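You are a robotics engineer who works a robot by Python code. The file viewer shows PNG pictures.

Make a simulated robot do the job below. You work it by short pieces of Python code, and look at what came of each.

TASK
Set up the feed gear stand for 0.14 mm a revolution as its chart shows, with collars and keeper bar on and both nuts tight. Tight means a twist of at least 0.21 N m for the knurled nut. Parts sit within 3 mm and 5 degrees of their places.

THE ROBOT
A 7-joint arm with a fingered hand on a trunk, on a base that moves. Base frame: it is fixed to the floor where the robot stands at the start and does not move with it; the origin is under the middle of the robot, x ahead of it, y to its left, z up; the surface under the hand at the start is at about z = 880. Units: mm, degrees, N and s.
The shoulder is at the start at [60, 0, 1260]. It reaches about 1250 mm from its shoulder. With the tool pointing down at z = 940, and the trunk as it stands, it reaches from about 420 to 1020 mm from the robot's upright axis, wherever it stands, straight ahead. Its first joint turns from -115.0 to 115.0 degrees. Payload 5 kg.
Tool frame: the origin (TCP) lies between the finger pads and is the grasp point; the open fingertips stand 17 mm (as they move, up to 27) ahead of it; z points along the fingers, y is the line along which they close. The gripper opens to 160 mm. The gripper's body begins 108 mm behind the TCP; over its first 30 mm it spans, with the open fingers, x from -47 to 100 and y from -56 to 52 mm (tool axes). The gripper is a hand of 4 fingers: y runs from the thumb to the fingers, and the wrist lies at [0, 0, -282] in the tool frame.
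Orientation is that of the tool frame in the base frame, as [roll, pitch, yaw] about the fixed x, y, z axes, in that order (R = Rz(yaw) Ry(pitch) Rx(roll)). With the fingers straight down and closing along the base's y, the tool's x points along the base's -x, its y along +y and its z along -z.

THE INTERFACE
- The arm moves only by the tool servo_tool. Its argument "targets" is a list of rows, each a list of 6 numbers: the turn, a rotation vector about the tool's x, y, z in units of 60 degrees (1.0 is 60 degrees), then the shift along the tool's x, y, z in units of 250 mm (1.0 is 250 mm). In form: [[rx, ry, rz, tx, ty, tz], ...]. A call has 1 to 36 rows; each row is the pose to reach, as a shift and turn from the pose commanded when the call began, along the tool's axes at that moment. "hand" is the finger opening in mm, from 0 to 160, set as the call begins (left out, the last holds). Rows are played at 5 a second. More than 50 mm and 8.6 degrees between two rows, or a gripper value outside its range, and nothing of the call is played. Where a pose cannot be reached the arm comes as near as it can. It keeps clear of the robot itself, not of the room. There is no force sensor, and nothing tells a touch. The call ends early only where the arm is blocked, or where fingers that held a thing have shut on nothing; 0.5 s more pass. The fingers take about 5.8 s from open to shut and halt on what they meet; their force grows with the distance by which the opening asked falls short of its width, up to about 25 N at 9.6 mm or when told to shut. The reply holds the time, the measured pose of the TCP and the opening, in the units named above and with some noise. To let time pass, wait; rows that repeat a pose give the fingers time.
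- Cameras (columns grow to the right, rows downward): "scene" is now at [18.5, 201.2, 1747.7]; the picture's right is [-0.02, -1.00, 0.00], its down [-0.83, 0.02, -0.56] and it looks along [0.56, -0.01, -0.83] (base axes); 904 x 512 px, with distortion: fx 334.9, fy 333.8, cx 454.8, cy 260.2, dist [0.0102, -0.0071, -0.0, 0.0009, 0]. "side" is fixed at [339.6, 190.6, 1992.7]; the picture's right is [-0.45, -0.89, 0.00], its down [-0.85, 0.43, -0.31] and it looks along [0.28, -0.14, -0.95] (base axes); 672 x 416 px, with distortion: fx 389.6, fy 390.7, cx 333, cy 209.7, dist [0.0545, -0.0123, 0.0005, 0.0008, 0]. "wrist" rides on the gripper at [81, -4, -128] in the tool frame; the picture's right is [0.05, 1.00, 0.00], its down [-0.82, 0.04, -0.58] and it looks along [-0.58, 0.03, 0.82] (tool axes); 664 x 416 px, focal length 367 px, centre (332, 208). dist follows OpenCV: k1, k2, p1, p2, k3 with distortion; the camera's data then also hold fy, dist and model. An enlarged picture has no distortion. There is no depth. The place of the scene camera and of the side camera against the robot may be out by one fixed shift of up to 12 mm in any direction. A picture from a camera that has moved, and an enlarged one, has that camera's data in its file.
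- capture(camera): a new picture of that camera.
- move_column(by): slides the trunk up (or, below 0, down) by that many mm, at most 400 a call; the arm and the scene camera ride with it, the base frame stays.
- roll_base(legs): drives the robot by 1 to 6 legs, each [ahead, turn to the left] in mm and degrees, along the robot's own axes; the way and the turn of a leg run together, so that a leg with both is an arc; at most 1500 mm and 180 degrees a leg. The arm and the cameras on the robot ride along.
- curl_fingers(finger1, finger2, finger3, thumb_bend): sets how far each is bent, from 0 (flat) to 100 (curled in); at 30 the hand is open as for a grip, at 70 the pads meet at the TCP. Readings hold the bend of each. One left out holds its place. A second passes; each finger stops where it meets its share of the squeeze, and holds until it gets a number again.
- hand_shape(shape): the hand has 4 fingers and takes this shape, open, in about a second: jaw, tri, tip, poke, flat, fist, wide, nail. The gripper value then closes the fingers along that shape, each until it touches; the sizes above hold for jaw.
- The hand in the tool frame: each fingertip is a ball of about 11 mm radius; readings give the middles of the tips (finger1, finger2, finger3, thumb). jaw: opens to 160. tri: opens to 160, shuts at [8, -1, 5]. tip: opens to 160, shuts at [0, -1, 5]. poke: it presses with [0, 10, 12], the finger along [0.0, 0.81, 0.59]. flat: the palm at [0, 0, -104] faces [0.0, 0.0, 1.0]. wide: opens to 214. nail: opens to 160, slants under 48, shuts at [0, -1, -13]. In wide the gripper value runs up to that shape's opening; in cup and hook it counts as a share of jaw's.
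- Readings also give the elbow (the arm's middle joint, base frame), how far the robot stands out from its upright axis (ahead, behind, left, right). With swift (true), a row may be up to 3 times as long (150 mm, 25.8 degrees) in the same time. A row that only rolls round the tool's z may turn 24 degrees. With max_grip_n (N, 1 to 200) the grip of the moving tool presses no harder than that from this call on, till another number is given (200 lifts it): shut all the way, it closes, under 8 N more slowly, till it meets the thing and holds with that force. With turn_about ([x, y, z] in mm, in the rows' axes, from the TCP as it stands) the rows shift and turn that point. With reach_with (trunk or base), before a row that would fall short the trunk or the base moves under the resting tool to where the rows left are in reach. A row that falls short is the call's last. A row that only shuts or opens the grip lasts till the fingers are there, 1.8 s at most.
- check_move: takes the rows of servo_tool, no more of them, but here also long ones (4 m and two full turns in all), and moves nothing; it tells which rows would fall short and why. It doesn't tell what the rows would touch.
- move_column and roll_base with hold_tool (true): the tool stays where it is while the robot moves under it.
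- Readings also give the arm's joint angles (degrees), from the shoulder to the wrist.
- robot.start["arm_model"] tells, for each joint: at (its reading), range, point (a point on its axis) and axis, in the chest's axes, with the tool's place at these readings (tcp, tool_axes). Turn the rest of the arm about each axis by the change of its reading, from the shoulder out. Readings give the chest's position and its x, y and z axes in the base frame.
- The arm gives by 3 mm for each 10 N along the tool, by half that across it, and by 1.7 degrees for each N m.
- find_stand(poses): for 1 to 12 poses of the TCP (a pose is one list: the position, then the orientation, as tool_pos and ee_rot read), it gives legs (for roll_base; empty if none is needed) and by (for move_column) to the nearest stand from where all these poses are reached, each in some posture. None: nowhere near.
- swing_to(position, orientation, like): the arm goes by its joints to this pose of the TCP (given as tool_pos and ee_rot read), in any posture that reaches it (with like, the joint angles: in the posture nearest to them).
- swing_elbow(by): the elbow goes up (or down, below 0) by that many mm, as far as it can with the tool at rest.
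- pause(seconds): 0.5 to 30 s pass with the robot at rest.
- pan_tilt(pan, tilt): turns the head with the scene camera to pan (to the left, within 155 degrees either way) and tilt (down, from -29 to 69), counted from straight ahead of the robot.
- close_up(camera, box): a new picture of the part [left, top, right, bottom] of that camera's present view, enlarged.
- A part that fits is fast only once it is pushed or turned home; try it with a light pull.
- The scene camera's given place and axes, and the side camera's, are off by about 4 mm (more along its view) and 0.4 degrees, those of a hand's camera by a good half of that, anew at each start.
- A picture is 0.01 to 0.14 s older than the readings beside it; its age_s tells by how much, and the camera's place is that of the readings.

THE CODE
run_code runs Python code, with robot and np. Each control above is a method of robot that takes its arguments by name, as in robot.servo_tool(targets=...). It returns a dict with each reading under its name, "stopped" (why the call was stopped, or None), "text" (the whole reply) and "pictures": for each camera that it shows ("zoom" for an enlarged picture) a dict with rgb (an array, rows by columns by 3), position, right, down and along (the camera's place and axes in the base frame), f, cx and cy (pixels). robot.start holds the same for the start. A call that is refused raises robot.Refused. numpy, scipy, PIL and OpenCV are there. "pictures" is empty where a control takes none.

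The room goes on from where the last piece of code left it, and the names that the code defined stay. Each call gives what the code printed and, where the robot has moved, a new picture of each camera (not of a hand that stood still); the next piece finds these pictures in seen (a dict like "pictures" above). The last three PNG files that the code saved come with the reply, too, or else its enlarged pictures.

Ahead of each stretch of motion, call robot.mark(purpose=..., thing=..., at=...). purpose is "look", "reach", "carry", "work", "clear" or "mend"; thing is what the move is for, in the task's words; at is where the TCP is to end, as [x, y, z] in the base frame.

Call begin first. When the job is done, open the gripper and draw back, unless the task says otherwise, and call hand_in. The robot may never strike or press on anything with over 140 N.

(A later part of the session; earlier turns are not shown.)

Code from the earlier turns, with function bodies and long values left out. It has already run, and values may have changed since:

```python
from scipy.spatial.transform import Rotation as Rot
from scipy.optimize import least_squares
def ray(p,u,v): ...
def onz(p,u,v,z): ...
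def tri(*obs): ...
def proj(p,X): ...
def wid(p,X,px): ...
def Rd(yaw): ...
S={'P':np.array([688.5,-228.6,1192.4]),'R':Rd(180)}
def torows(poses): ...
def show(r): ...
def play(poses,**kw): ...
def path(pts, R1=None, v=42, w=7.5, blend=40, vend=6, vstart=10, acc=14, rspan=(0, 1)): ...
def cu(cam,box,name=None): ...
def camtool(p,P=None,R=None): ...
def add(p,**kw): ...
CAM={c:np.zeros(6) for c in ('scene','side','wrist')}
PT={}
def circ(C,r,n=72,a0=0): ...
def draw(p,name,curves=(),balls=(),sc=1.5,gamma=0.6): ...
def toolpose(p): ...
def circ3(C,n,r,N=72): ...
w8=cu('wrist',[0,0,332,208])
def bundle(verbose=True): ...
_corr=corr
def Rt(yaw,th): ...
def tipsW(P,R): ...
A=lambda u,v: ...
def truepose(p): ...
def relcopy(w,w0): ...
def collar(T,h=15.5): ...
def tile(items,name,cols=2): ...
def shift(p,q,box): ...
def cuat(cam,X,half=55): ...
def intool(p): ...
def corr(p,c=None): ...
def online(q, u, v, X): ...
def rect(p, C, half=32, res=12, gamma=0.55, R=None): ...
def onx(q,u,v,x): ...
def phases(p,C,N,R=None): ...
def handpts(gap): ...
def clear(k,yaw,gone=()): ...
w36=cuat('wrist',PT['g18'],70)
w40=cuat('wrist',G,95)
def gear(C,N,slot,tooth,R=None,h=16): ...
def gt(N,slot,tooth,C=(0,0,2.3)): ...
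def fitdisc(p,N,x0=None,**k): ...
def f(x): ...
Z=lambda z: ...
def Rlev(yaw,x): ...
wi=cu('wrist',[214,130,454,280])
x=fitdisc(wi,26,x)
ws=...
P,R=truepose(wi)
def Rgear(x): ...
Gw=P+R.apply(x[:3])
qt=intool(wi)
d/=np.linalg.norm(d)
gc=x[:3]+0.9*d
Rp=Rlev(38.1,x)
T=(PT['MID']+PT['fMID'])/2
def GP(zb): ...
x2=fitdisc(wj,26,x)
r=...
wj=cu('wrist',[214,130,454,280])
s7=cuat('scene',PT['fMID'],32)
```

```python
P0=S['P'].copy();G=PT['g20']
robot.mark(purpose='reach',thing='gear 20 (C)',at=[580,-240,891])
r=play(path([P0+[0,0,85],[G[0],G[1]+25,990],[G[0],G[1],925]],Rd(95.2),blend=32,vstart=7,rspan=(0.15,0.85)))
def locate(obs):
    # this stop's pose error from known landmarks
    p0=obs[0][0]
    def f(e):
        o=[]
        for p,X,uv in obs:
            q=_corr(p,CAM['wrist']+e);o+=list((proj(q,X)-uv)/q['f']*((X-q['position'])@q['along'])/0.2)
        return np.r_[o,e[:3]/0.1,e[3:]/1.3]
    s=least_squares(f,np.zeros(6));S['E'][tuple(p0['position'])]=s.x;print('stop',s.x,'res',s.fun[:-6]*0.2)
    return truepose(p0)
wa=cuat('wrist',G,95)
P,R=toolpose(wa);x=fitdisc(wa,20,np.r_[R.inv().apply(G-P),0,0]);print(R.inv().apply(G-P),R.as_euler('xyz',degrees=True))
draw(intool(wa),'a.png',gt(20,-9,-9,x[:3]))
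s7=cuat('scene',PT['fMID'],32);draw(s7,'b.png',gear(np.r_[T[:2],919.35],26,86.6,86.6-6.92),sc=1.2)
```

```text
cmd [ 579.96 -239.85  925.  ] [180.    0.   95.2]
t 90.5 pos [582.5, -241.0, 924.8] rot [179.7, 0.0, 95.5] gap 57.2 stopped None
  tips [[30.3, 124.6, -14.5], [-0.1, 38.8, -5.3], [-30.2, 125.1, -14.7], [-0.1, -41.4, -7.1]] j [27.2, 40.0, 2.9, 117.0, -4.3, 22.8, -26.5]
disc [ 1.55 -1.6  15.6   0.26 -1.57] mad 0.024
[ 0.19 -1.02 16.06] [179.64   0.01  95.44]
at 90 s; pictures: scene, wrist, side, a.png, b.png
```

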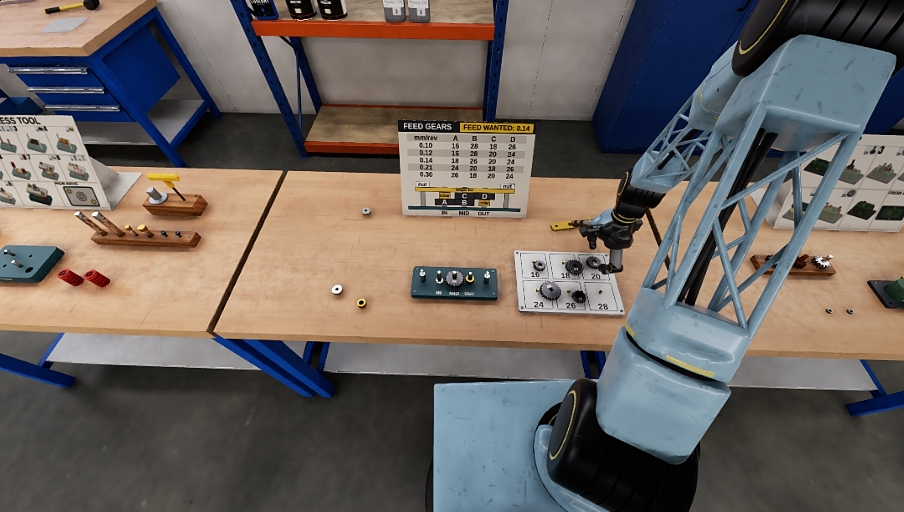

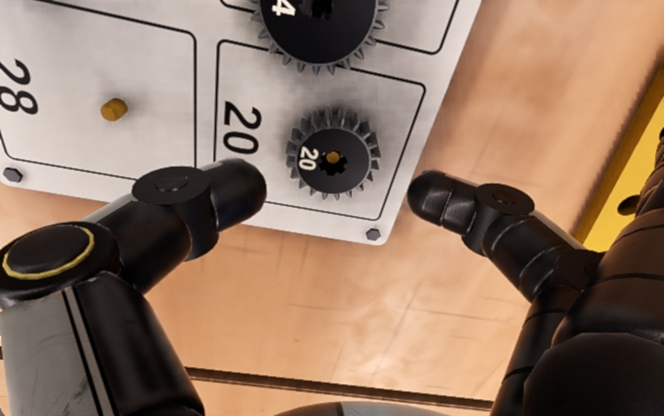

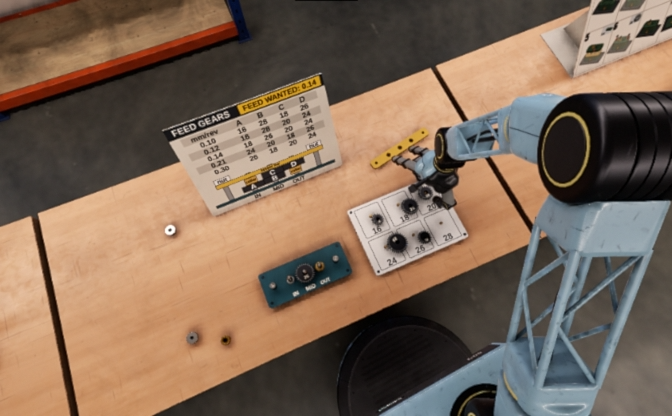

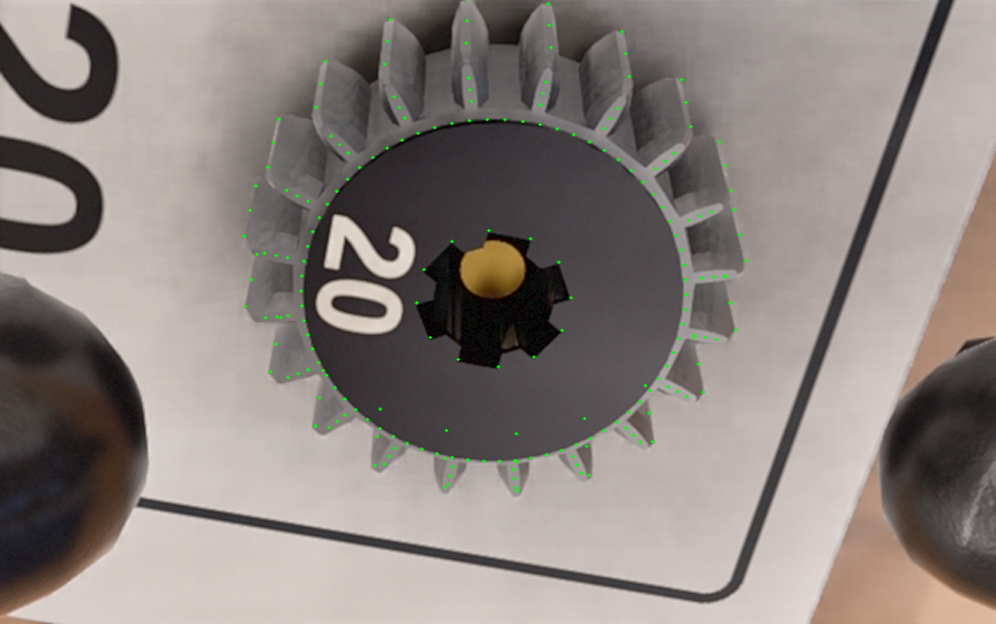

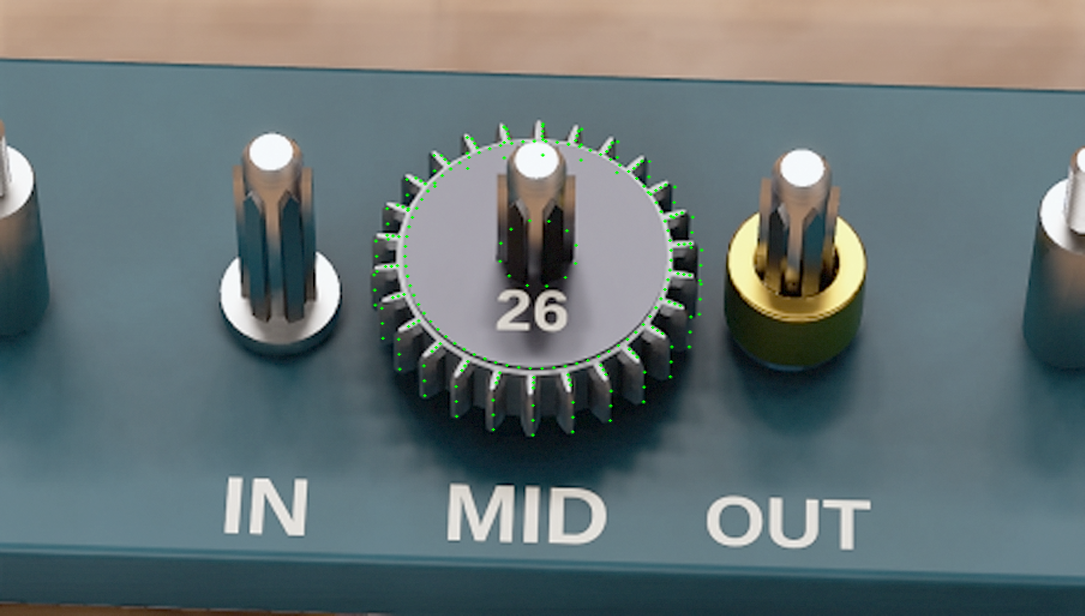

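```python
def rebase(G,x,R):
    S['R']=R;S['P']=np.array(G)-R.apply(x[:3])
rebase(G,x,R);Rg=Rd(95.4);Pg=G.copy()
Z=lambda z:(np.array([Pg[0],Pg[1],z]),Rg)
r=play([Z(z) for z in (918,909,901,895,892,890.5)],hand=48)
BX=[214,140,454,290]
wa=cu('wrist',BX);x=fitdisc(wa,20,[0,0,-17,0,0])
if np.hypot(*x[:2])<1.5:
    r=play([Z(z) for z in (890.5,890,889,888.5,888.5,888.5)],hand=28,max_grip_n=7);print(r['bend'])
we=cu('wrist',BX);x=fitdisc(we,20,[0,0,-17,0,0])
bl=[(np.array(t),rr) for t,rr in zip(S['r']['fingertips'],[11,11,11,13])]
draw(intool(we),'a.png',gt(20,-9,-9,x[:3]),bl)
```

```text
cmd [ 579.96 -239.85  890.5 ] [180.    0.   95.4]
t 92.1 pos [580.8, -237.3, 891.4] rot [-179.9, -0.1, 95.5] gap 47.6 stopped None
  tips [[29.9, 118.3, -10.2], [-0.3, 33.4, -11.8], [-29.7, 119.3, -10.9], [0.3, -36.8, -14.0]] j [26.5, 43.5, 2.3, 116.6, -4.6, 20.1, -26.0]
disc [ -1.06   0.33 -17.52  -0.12  -1.52] mad 0.038
cmd [ 579.96 -239.85  888.5 ] [180.    0.   95.4]
t 94.4 pos [581.2, -237.4, 890.9] rot [179.9, 0.0, 95.5] gap 39.3 stopped None
  tips [[30.4, 102.6, 0.5], [-0.1, 30.2, -11.6], [-30.4, 102.1, 1.0], [1.0, -32.1, -13.6]] j [26.5, 43.5, 2.3, 116.7, -4.6, 19.7, -26.0]
[21.0, 65.0, 21.0, 50.0]
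disc [ -0.7    0.62 -18.12  -0.04  -1.28] mad 0.033
at 94 s; pictures: scene, wrist, side, a.png
```

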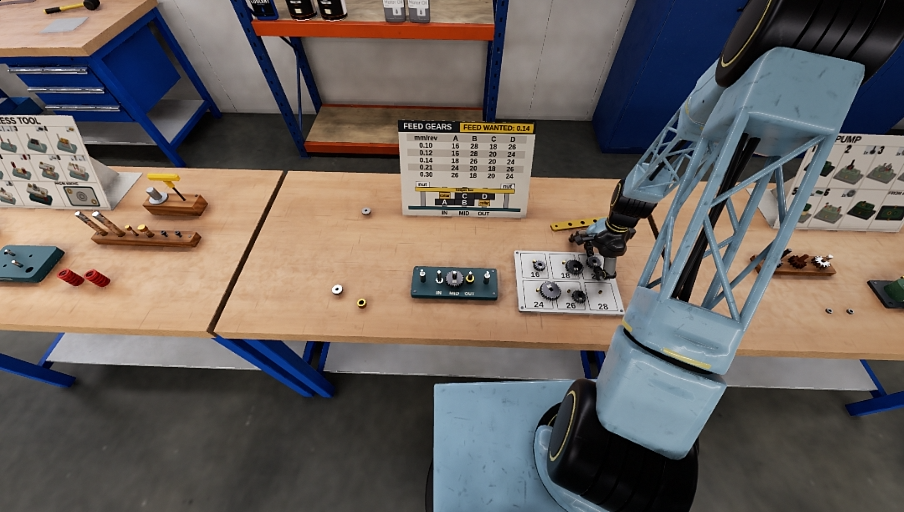

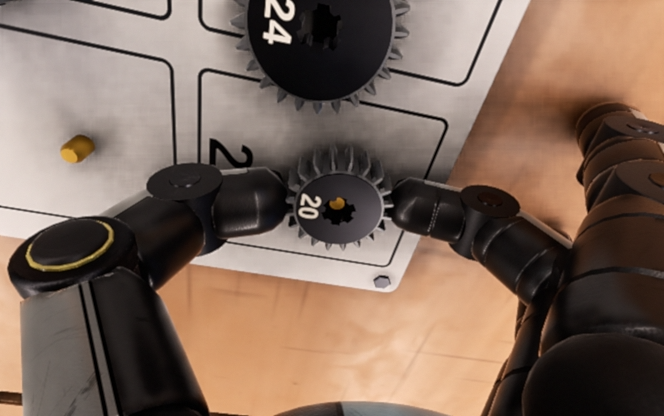

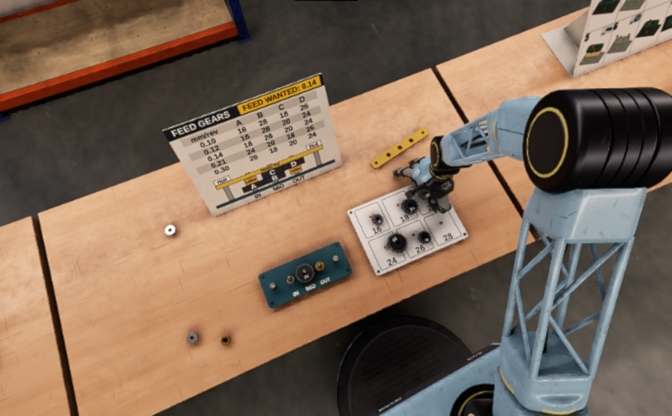

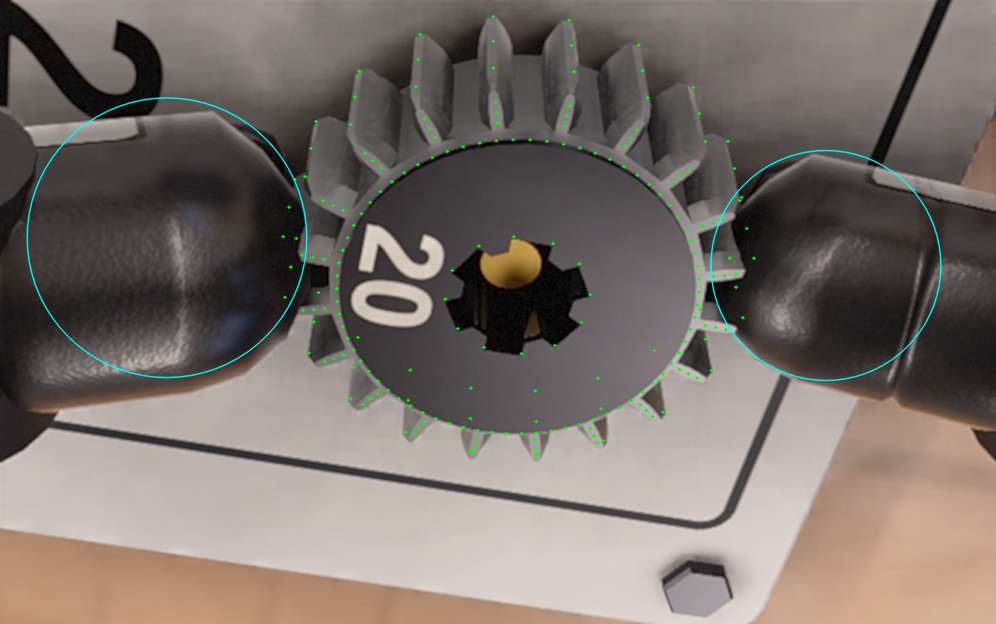

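```python
xflat=x.copy()
def Rgear(x): return Rot.from_rotvec([x[3]-xflat[3],x[4]-xflat[4],0],degrees=True)
def Rlev(yaw,x): return Rd(yaw)*Rgear(x).inv()
T=(PT['MID']+PT['fMID'])/2
robot.mark(purpose='carry',thing='gear 20 (C)',at=[525,184,920])
r=play([Z(892),Z(896),Z(900)])
wf=cu('wrist',BX);x=fitdisc(wf,20,x)
if x[2]-xflat[2]<2.5 and abs(x[3])<4:
    P0=S['P'].copy()
    r=play(path([P0+[0,0,60],[T[0]+8,T[1]-130,990],[T[0],T[1],980]],Rlev(95.6,x),v=36,acc=8,blend=40,vstart=7,rspan=(0.1,0.9)))
    wi=cu('wrist',BX);x=fitdisc(wi,20,x)
    draw(intool(wi),'b.png',gear(x[:3],20,-9,-9,R=Rgear(x)*Rd(0)))
    ks=['IN','fIN','postL','postR','boltFR','boltNR','boltFL','boltNL','MID','OUT']
    ws=[cuat('wrist',PT['IN']-[0,0,20],55),cuat('wrist',PT['postR'],55),cuat('wrist',PT['boltNR'],55),cuat('wrist',PT['boltFR'],55)]
    tile([(w,[PT[k] for k in ks],()) for w in ws],'a.png')
```

```text
cmd [ 579.96 -239.85  900.  ] [180.    0.   95.4]
t 95.5 pos [579.1, -237.3, 899.2] rot [-179.8, -0.2, 95.4] gap 38.6 stopped None
  tips [[29.6, 94.6, 4.6], [-0.1, 30.2, -11.6], [-30.2, 95.1, 3.9], [1.0, -32.1, -13.6]] j [26.6, 42.5, 2.4, 116.8, -4.6, 20.9, -26.1]
disc [ -0.79   0.71 -17.37   0.2   -0.71] mad 0.034
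cmd [525.32 184.07 980.  ] [179.77   0.57  95.6 ]
t 99.6 pos [527.1, 185.9, 978.4] rot [179.7, 0.4, 95.5] gap 38.5 stopped None
  tips [[29.6, 94.6, 4.6], [-0.1, 30.2, -11.6], [-30.2, 95.1, 3.9], [1.0, -32.1, -13.6]] j [-22.6, 29.8, -0.7, 127.8, -0.3, 22.2, 16.8]
disc [ -0.8    0.71 -17.26   0.28   0.05] mad 0.032
at 100 s; pictures: scene, wrist, side, b.png, a.png
```

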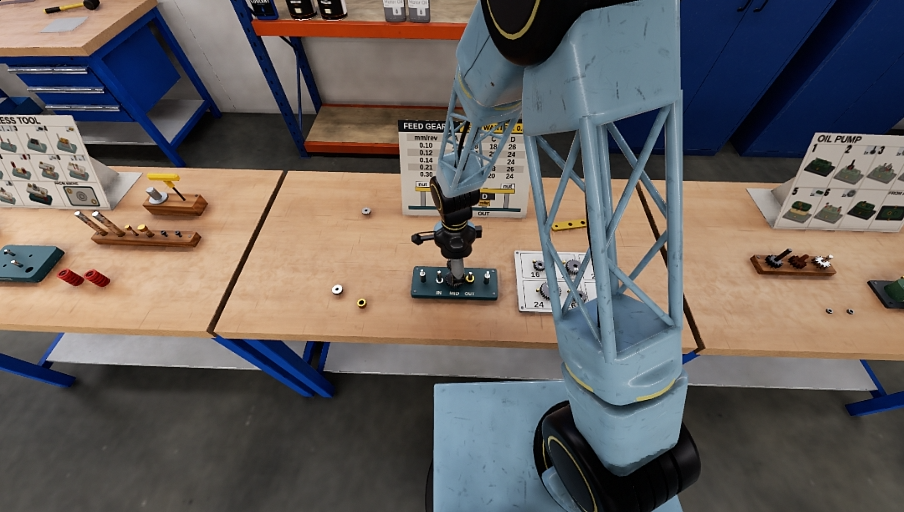

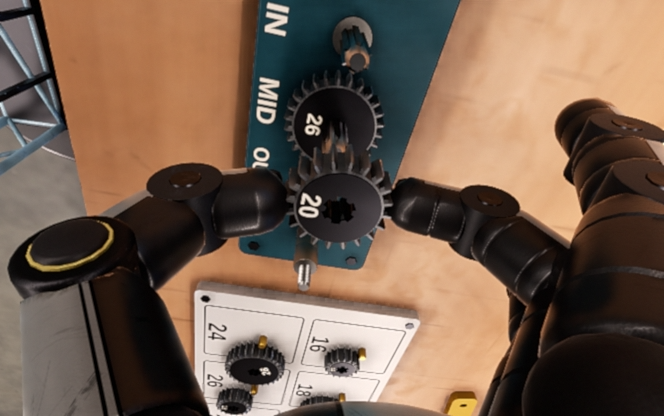

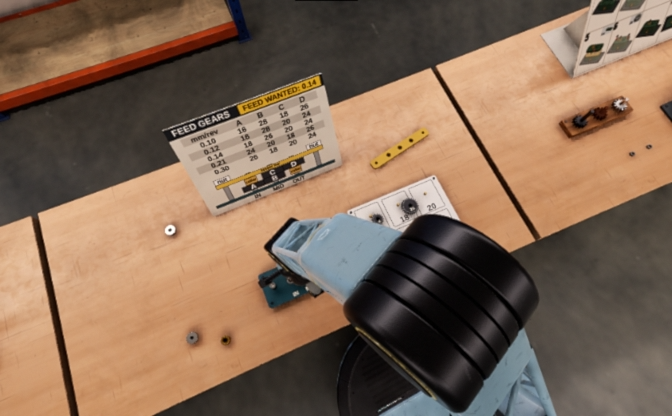

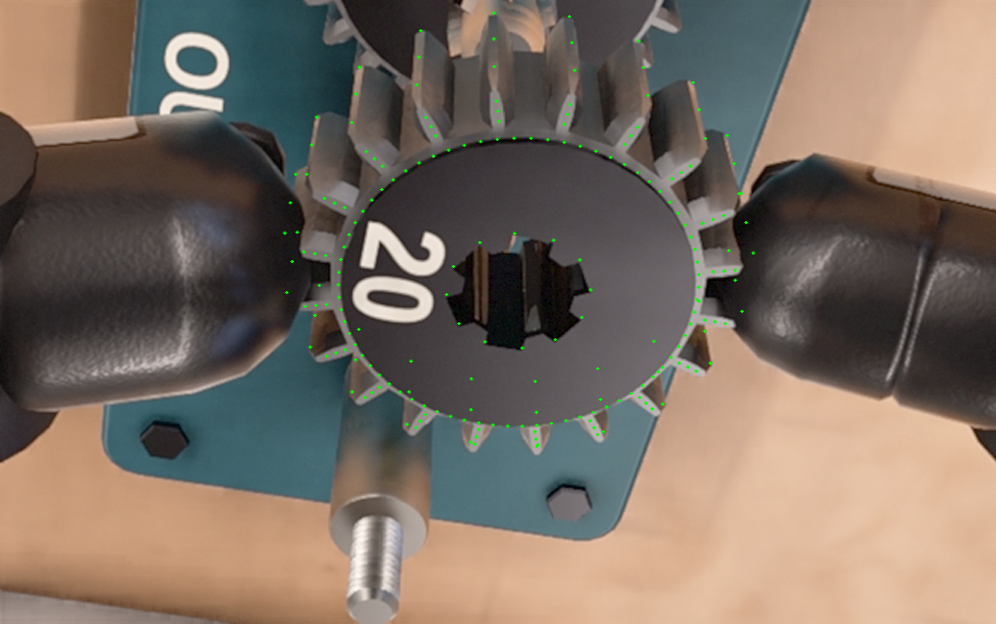

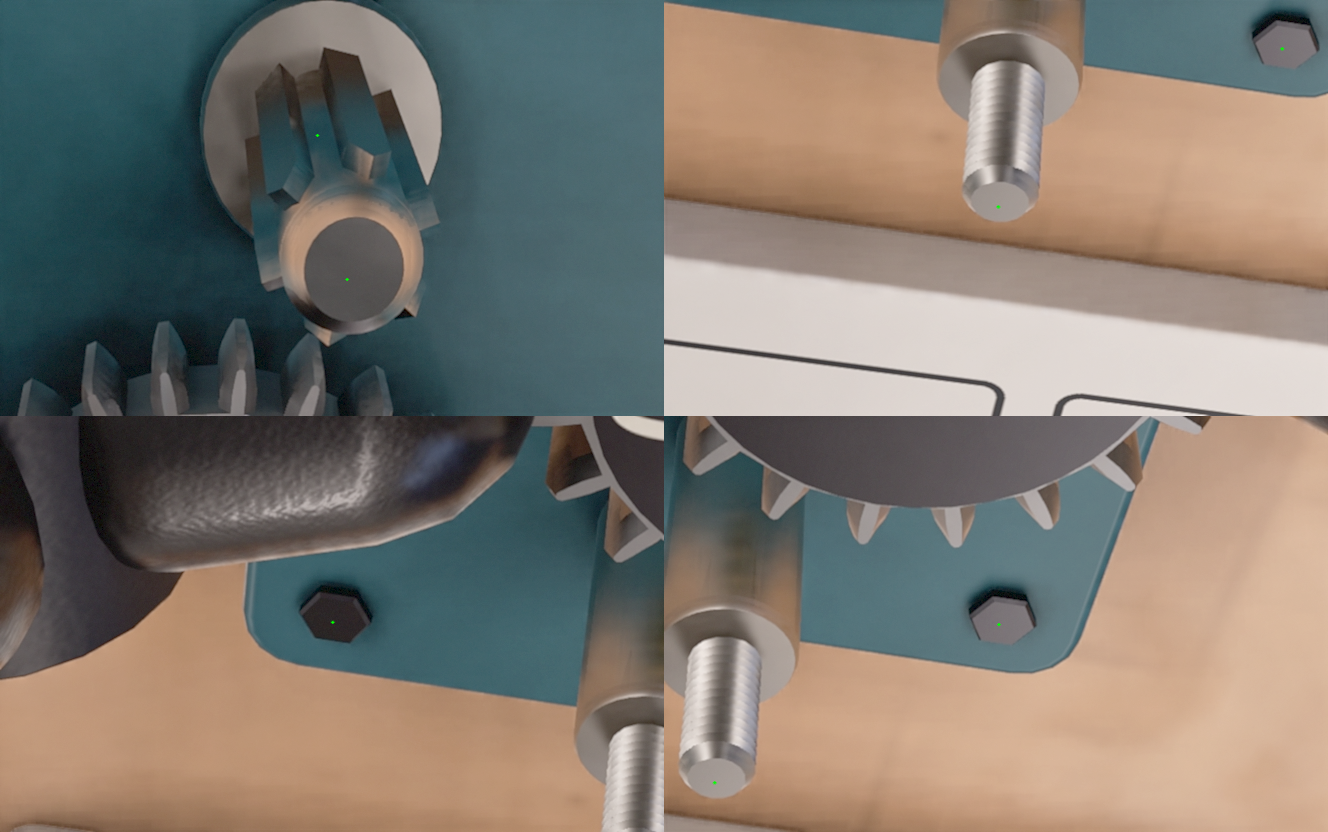

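```python
P,R=locate([(ws[0],PT['IN'],(354,269)),(ws[0],PT['fIN'],(322.5,127)),(ws[1],PT['postR'],(336,201.5)),(ws[2],PT['boltNR'],(335.5,202)),(ws[3],PT['boltFR'],(338.5,204))])
print('tool',P,R.as_euler('xyz',degrees=True),'cmd',S['P'])
Gw=P+R.apply(x[:3]);print(Gw,(R*Rgear(x)).apply([0,0,1]))
s7=cuat('scene',Gw-[0,0,30],32);draw(s7,'a.png',gear(Gw,20,-9,-9,R=R*Rgear(x)*Rd(0))+[PT['IN'],PT['OUT']],sc=1.4)
for w,k,N in((w8,'g20',20),(w36,'g18',18),(w40,'g26',26)):
    p,rr=truepose(w);t=rr.inv().apply(PT[k]-p);print(k,t);fitdisc(w,N,np.r_[t,0,0])
```

```text
stop [-0.   -0.02 -0.02 -0.36  0.53  0.34] res [-0.06  0.02 -0.01 -0.01  0.17  0.03 -0.04 -0.06 -0.07  0.04]
tool [525.46 185.2  978.73] [179.73   0.48  95.39] cmd [525.32 184.07 980.  ]
[526.14 184.61 996.  ] [-0.    0.01 -1.  ]
g20 [ -21.3  -108.75  100.66]
disc [ -21.45 -108.61  100.35    1.7    -1.19] mad 0.076
g18 [ 34.   -58.53  39.66]
disc [ 34.1  -57.99  38.82  -0.09  -0.18] mad 0.037
g26 [-0.76 -1.52 39.3 ]
disc [-0.72 -1.66 39.45 -0.74 -0.72] mad 0.05
at 100 s; pictures: a.png
```

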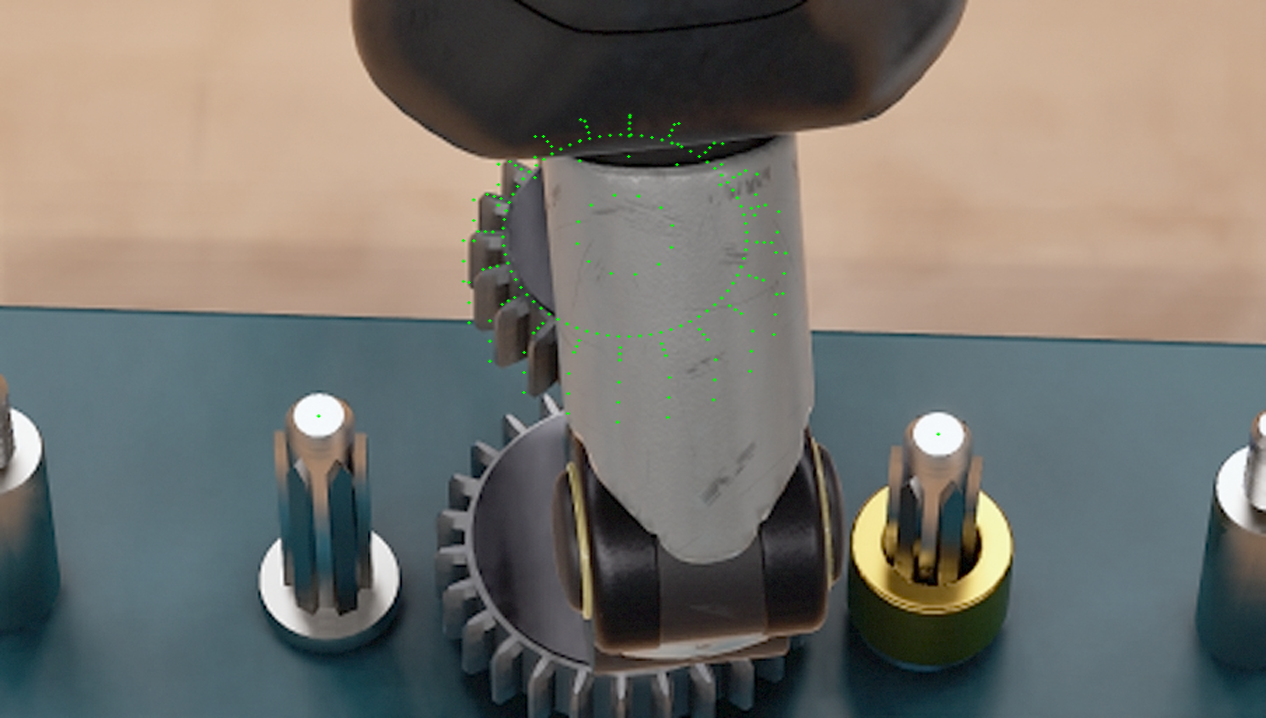

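```python
def along(x,w,k=1.05):
    qt=intool(w);d=x[:3]-qt['position'];return x[:3]+k*d/np.linalg.norm(d)
gc=along(x,wi);S['P'],S['R']=P.copy(),R
Rp=Rlev(95.6,x)
r=play([GP(z) for z in (973,964,957,952,949,946.5,944)])
wj=cu('wrist',BX);x2=fitdisc(wj,20,x)
ok=lambda a,b:abs(a[2]-b[2])<1.2 and np.abs(a[3:]-b[3:]).max()<4
if ok(x,x2):
    r=play([GP(z) for z in (941.5,938,933,927,922.5,920)])
    wj=cu('wrist',BX);x2=fitdisc(wj,20,x)
    if ok(x,x2) and r['tool_pos'][2]<S['P'][2]+2.5:
        robot.mark(purpose='clear',thing='gear 20 (C)',at=[525,184,990])
        r=play([GP(920)],hand=48)
wj=cu('wrist',BX)
draw(wj,'b.png',gear(np.r_[T[:2],935.35],20,86.6,86.6)+[PT['MID'],PT['OUT']])
```

```text
cmd [524.55 185.03 943.56] [179.68   1.33  95.6 ]
t 101.2 pos [525.1, 187.1, 945.6] rot [179.9, 1.4, 95.9] gap 38.5 stopped None
  tips [[29.6, 94.6, 4.6], [-0.1, 30.2, -11.6], [-30.2, 95.1, 3.9], [1.0, -32.1, -13.6]] j [-24.1, 33.9, -1.7, 127.5, -1.2, 18.8, 17.8]
disc [ -0.7    0.76 -17.42   0.1   -1.02] mad 0.038
cmd [524.55 185.03 919.56] [179.68   1.33  95.6 ]
t 102.7 pos [524.9, 185.3, 921.5] rot [179.8, 1.3, 95.8] gap 38.5 stopped None
  tips [[29.6, 94.6, 4.6], [-0.1, 30.2, -11.6], [-30.2, 95.1, 3.9], [0.2, -31.2, -14.7]] j [-24.0, 36.6, -1.7, 127.3, -1.2, 16.3, 17.8]
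disc [ -0.94   1.08 -17.36   0.44  -0.34] mad 0.046
cmd [524.55 185.03 919.56] [179.68   1.33  95.6 ]
t 104.2 pos [524.8, 185.5, 921.3] rot [179.8, 1.4, 95.9] gap 48.9 stopped None
  tips [[29.6, 118.4, -9.0], [-0.7, 35.0, -11.0], [-30.3, 119.3, -10.7], [-0.3, -36.9, -13.8]] j [-24.1, 36.6, -1.7, 127.3, -1.2, 16.3, 17.9]
at 104 s; pictures: scene, wrist, side, b.png
```

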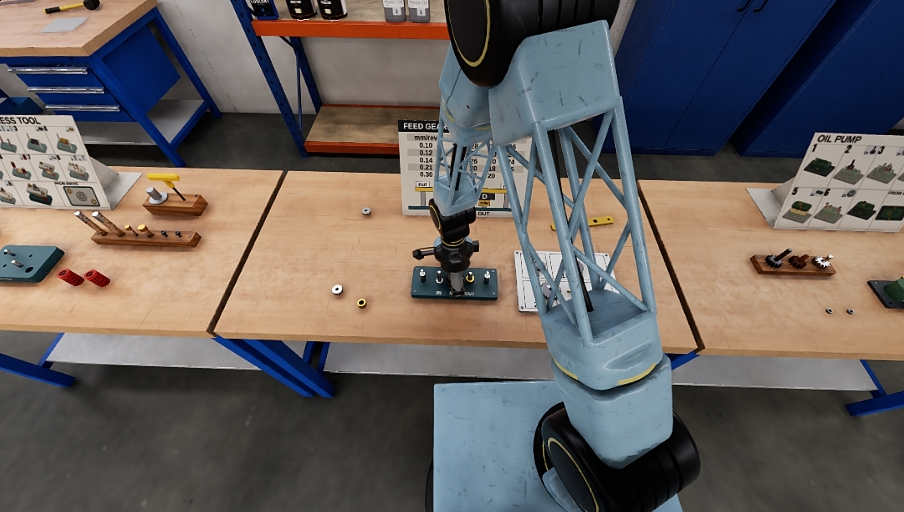

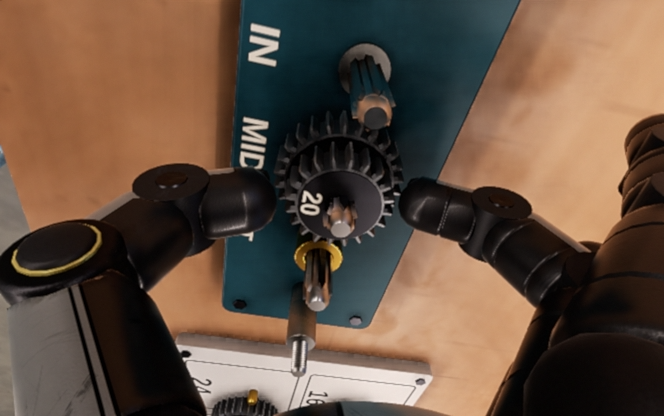

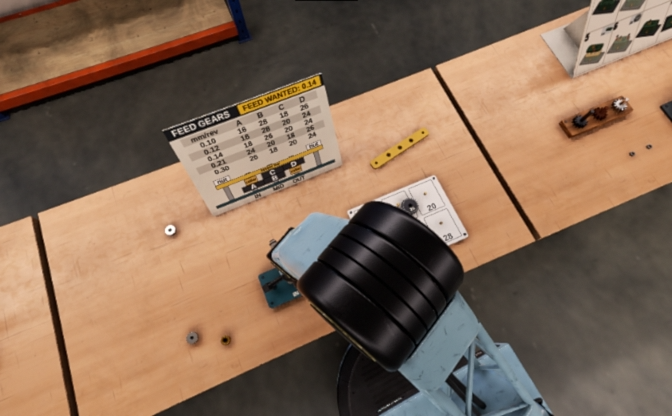

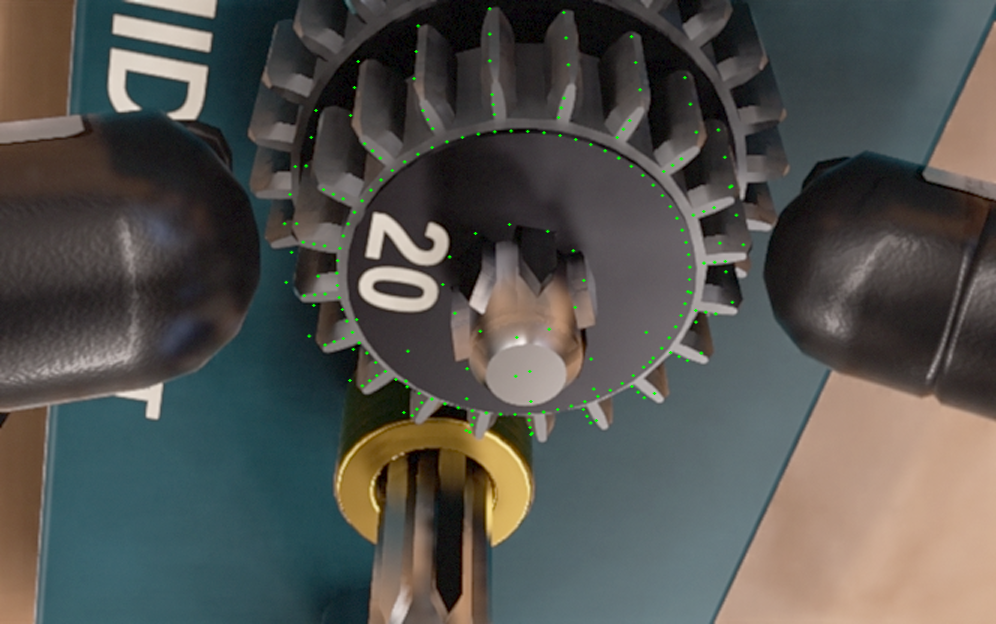

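```python
P0=S['P'].copy();G=PT['g24']
robot.mark(purpose='reach',thing='gear 24 (D)',at=[565,-178,891])
r=play(path([P0+[0,0,68],[G[0],G[1]+25,980],[G[0],G[1],921]],Rd(88.1),blend=32,vstart=7,rspan=(0.15,0.85)),hand=54)
wa=cuat('wrist',G,100)
P,R=toolpose(wa);x=fitdisc(wa,24,np.r_[R.inv().apply(G-P),0,0]);print(R.inv().apply(G-P),R.as_euler('xyz',degrees=True))
draw(intool(wa),'a.png',gt(24,0,7.5,x[:3]))
s7=cuat('scene',PT['fMID']+[0,0,20],32);draw(s7,'b.png',gear(np.r_[T[:2],935.35],20,86.6,86.6),sc=1.2)
```

```text
cmd [ 565.19 -177.59  921.  ] [180.    0.   88.1]
t 107.5 pos [565.8, -178.1, 922.1] rot [-179.8, 0.1, 88.2] gap 53.9 stopped None
  tips [[30.5, 124.1, -14.2], [0.0, 38.0, -7.3], [-30.1, 121.2, -12.2], [0.3, -38.6, -9.3]] j [19.7, 38.2, 0.5, 122.3, -1.2, 19.6, -16.5]
disc [ 1.05 -0.48 14.   -0.17 -1.22] mad 0.03
[ 1.31 -0.73 14.42] [-179.85    0.1    88.22]
at 108 s; pictures: scene, wrist, side, a.png, b.png
```

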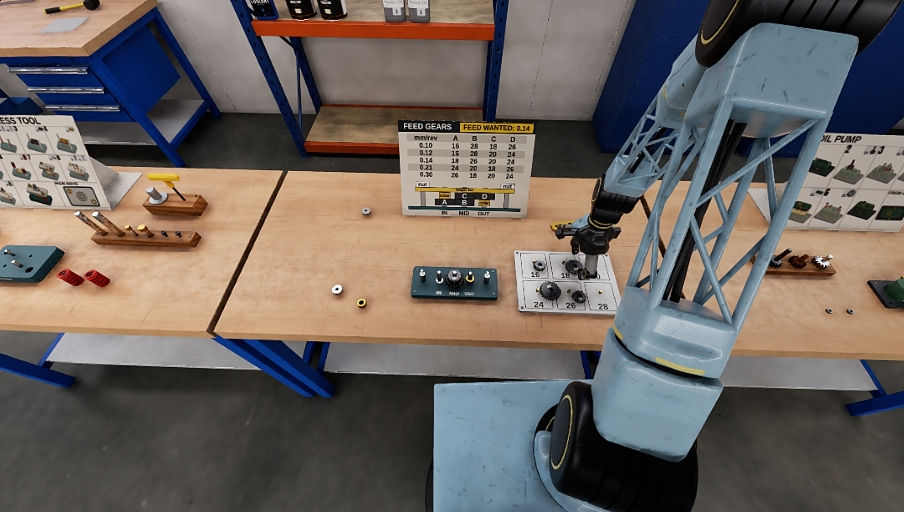

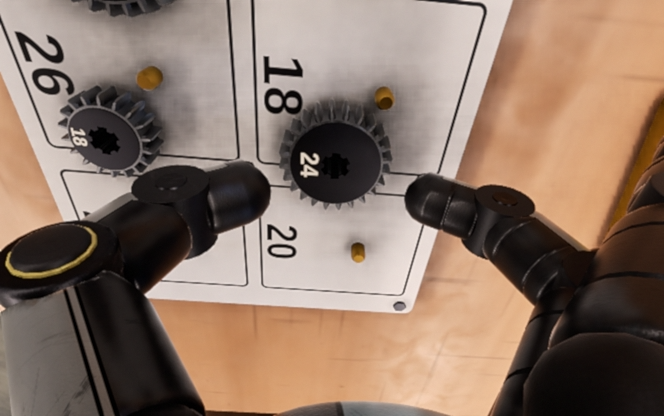

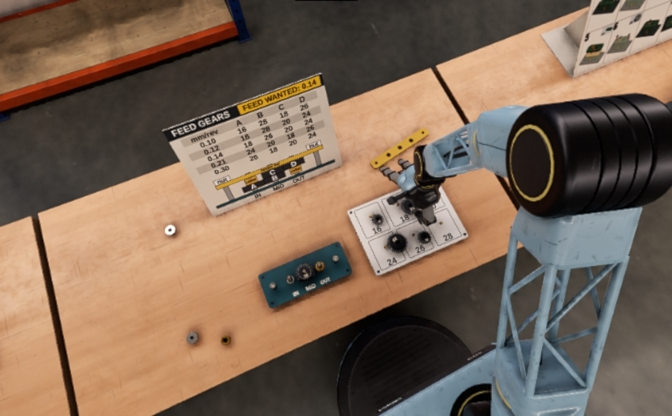

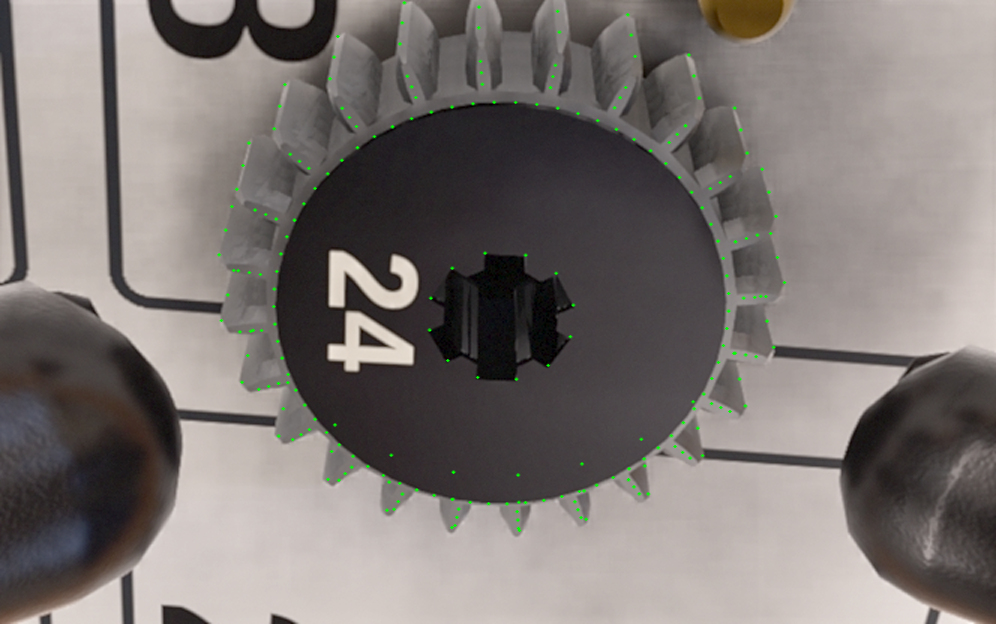

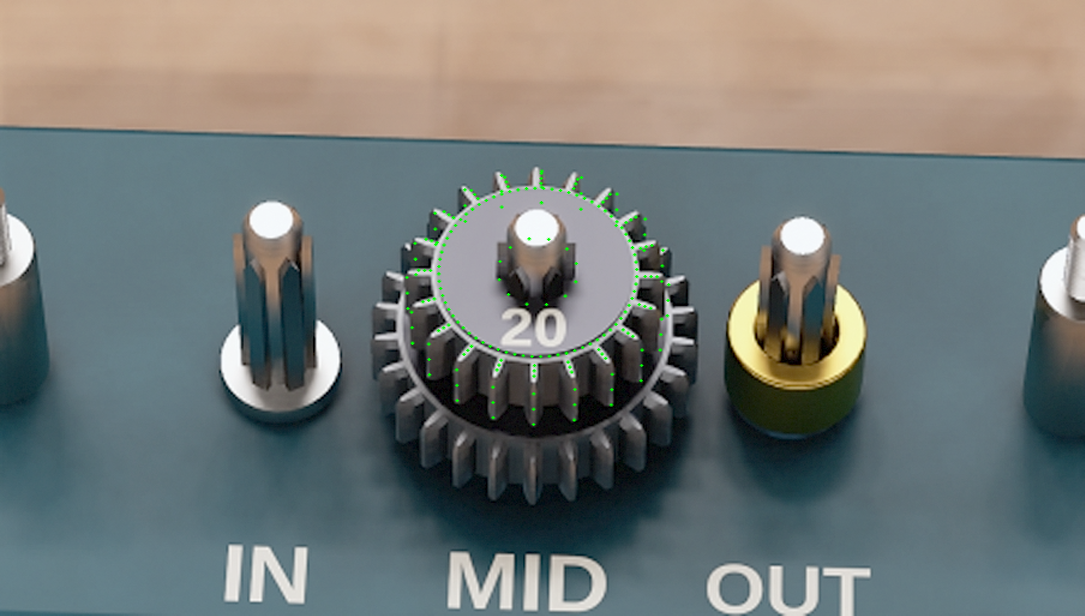

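```python
def pickgear(N,x,R,yaw,zs1,zs2,opening,shut,force):
    global Pg,Rg,xflat
    x0=x.copy();x0[0]-=0.55
    rebase(G,x0,R);Rg=Rd(yaw);Pg=G.copy()
    r=play([Z(z) for z in zs1],**({'hand':opening} if opening else {}))
    x=fitdisc(cu('wrist',BX),N,[0,0,zs1[-1]-907.5,0,0])
    if np.hypot(*x[:2])>2 or x[2]>zs1[-1]-904: return None
    r=play([Z(z) for z in zs2],hand=shut,max_grip_n=force)
    xflat=fitdisc(cu('wrist',BX),N,[0,0,-17,0,0])
    robot.mark(purpose='carry',thing=S['thing'],at=S['at'])
    r=play([Z(891.5),Z(895),Z(898)])
    x=fitdisc(cu('wrist',BX),N,xflat)
    return x if x[2]-xflat[2]<2.5 and abs(x[3])<4 else None
T=(PT['OUT']+PT['fOUT'])/2;S['thing']='gear 24 (D)';S['at']=[523,140,920]
x=pickgear(24,x,R,88.1,(915,907,900,896.5,894.5),(892.5,890.5,889,888.5,888,888),None,36,7.5)
if x is not None:
    P0=S['P'].copy()
    r=play(path([P0+[0,0,60],[T[0]+8,T[1]-120,990],[T[0],T[1],980]],Rlev(86.3,x),v=36,acc=8,blend=40,vstart=7,rspan=(0.1,0.9)))
    wi=cu('wrist',BX);x=fitdisc(wi,24,x)
    draw(intool(wi),'b.png',gear(x[:3],24,0,7.5,R=Rgear(x)*Rd(0)))
    ks=['IN','fIN','postL','postR','boltFR','boltNR','boltFL','boltNL','MID','OUT','tNL','tFL']
    ws=[cuat('wrist',PT['MID'],55),cuat('wrist',PT['tNL'],55),cuat('wrist',PT['tFL'],55),cuat('wrist',PT['g28'],55)]
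    tile([(w,[PT[k] for k in ks+['g28']],()) for w in ws],'a.png')
```

```text
cmd [ 565.19 -177.59  894.5 ] [-180.     0.    88.1]
t 108.7 pos [565.7, -175.4, 898.0] rot [-179.7, 0.1, 88.2] gap 53.9 stopped None
  tips [[30.5, 124.1, -14.2], [0.0, 38.0, -7.3], [-30.1, 121.2, -12.2], [0.3, -38.6, -9.3]] j [19.3, 41.1, 0.3, 121.9, -1.3, 17.3, -16.2]
disc [ -1.63   0.03 -11.09  -0.23  -1.11] mad 0.035
cmd [ 565.19 -177.59  888.  ] [-180.     0.    88.1]
t 110.3 pos [565.7, -175.8, 891.4] rot [180.0, 0.1, 88.3] gap 46.7 stopped None
  tips [[29.9, 104.4, 0.8], [0.0, 31.8, -12.1], [-31.1, 107.9, -2.0], [0.0, -37.4, -13.9]] j [19.5, 41.7, 0.4, 122.0, -1.2, 16.3, -16.3]
disc [ -1.04  -0.78 -17.76   0.2   -1.04] mad 0.04
cmd [ 565.19 -177.59  898.  ] [-180.     0.    88.1]
t 111.3 pos [565.3, -175.8, 897.5] rot [179.9, 0.1, 88.3] gap 46.4 stopped None
  tips [[29.3, 96.1, 4.1], [-0.6, 33.1, -12.3], [-30.2, 106.7, -0.3], [0.0, -37.4, -13.9]] j [19.6, 40.9, 0.5, 122.2, -1.2, 16.8, -16.3]
disc [ -1.2   -0.4  -16.85   1.19   0.3 ] mad 0.035
cmd [522.53 140.1  980.  ] [179.01   1.34  86.29]
t 114.6 pos [522.2, 142.8, 979.8] rot [179.2, 1.3, 86.4] gap 46.4 stopped None
  tips [[29.3, 96.1, 4.1], [-0.6, 33.1, -12.3], [-30.2, 106.7, -0.3], [0.0, -37.4, -13.9]] j [-21.7, 28.8, -4.4, 130.4, 2.0, 20.7, 19.5]
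disc [ -1.16  -0.35 -16.85   1.18   1.21] mad 0.037
at 115 s; pictures: scene, wrist, side, b.png, a.png
```

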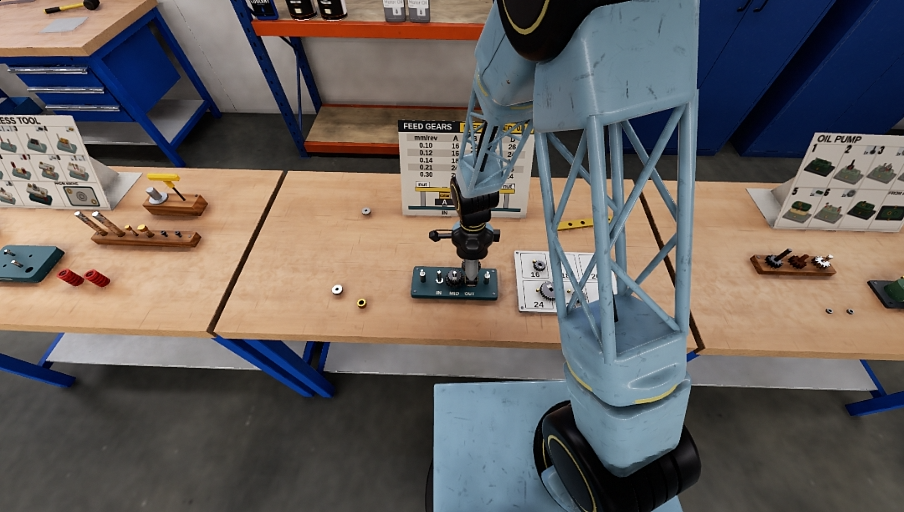

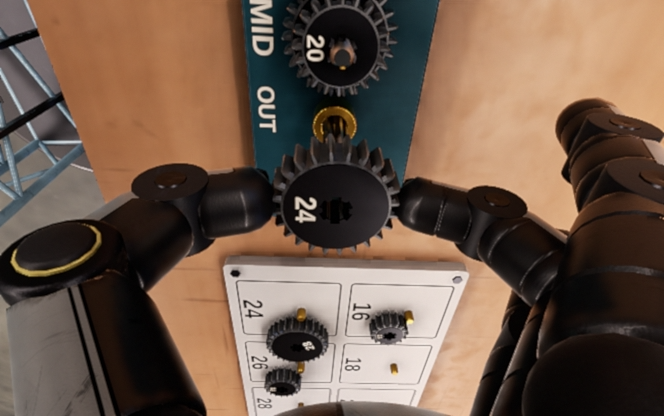

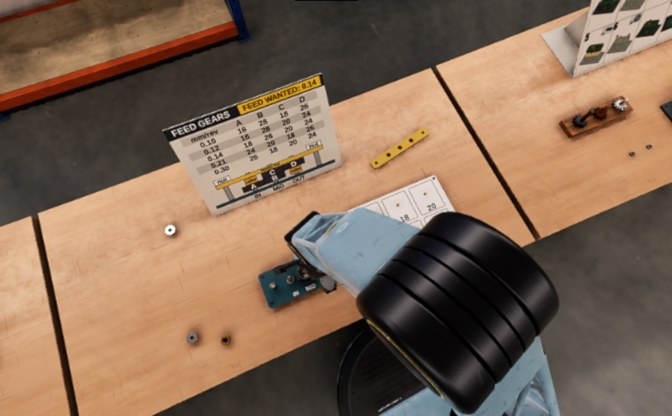

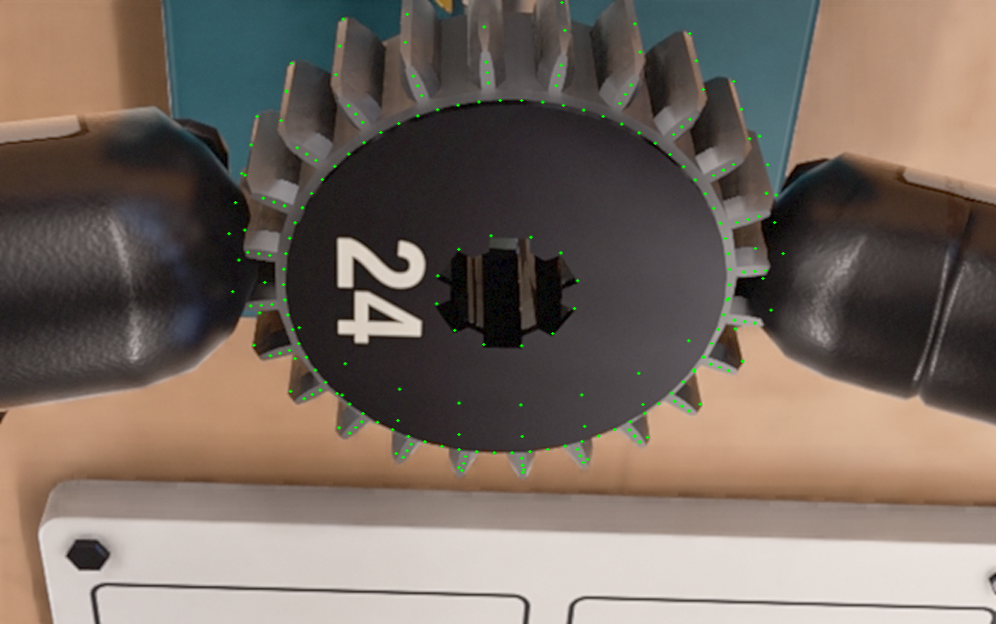

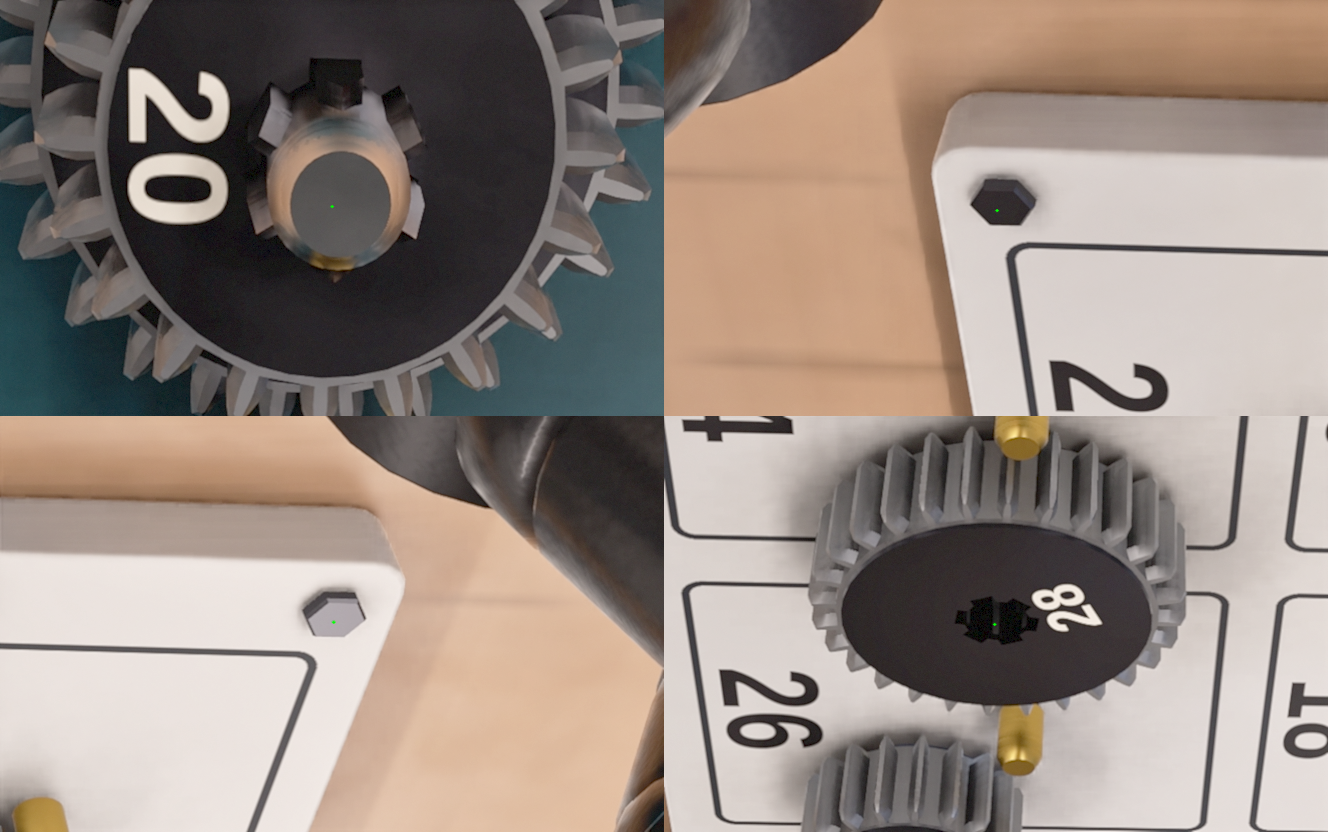

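```python
P,R=locate([(ws[0],PT['MID'],(340,204)),(ws[1],PT['tNL'],(337,207)),(ws[2],PT['tFL'],(336,203)),(ws[3],PT['g28'],(332.5,205))])
print('tool',P,R.as_euler('xyz',degrees=True),'cmd',S['P'])
gc=along(x,wi);S['P'],S['R']=P.copy(),R;print(P+R.apply(gc),T)
Rp=Rlev(86.0,x)
r=play([GP(z) for z in (973,964,957,952,949,946.5,944)])
wj=cu('wrist',BX);x2=fitdisc(wj,24,x)
if ok(x,x2):
    r=play([GP(z) for z in (941.5,938,935,932,928,923.5,920)])
    wj=cu('wrist',BX);x2=fitdisc(wj,24,x)
    if ok(x,x2) and r['tool_pos'][2]<S['P'][2]+3:
        robot.mark(purpose='clear',thing='gear 24 (D)',at=[523,140,990])
        r=play([GP(920)],hand=55)
wj=cu('wrist',[194,70,474,280])
draw(wj,'b.png',gear(np.r_[T[:2],935.35],24,86,86+7.5)+[PT['MID'],PT['OUT']])
```

```text
stop [-0.02  0.01 -0.03 -0.55  0.25 -0.29] res [-0.02 -0.03 -0.06  0.01 -0.04  0.04  0.1  -0.02]
tool [522.41 140.94 979.13] [179.3    1.26  86.4 ] cmd [522.53 140.1  980.  ]
[521.82 139.55 995.17] [522.53 140.1  926.13]
cmd [523.19 141.2  943.95] [179.02   2.25  85.98]
t 116.4 pos [523.3, 142.1, 945.3] rot [178.7, 2.2, 86.1] gap 46.4 stopped None
  tips [[29.3, 96.1, 4.1], [-0.6, 33.1, -12.3], [-30.2, 106.7, -0.3], [0.0, -37.4, -13.9]] j [-23.3, 32.9, -5.5, 130.2, 1.6, 16.6, 21.2]
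disc [ -1.17  -0.34 -16.8    1.27   1.28] mad 0.038
cmd [523.19 141.2  919.95] [179.02   2.25  85.98]
t 118.2 pos [525.9, 141.3, 920.7] rot [178.7, 2.2, 86.0] gap 46.6 stopped None
  tips [[29.3, 96.1, 4.1], [-0.6, 33.1, -12.3], [-30.2, 106.7, -0.3], [0.0, -37.4, -13.9]] j [-22.9, 35.9, -5.1, 129.8, 1.8, 14.0, 21.0]
disc [ -1.05  -0.41 -16.84   1.31   1.42] mad 0.038
cmd [523.19 141.2  919.95] [179.02   2.25  85.98]
t 119.7 pos [526.1, 141.1, 920.8] rot [178.7, 2.2, 86.0] gap 55.1 stopped None
  tips [[30.6, 117.1, -7.2], [-0.5, 38.5, -6.0], [-30.7, 115.0, -7.5], [0.0, -40.8, -8.5]] j [-22.8, 35.9, -5.0, 129.8, 1.8, 14.0, 21.0]
at 120 s; pictures: scene, wrist, side, b.png
```

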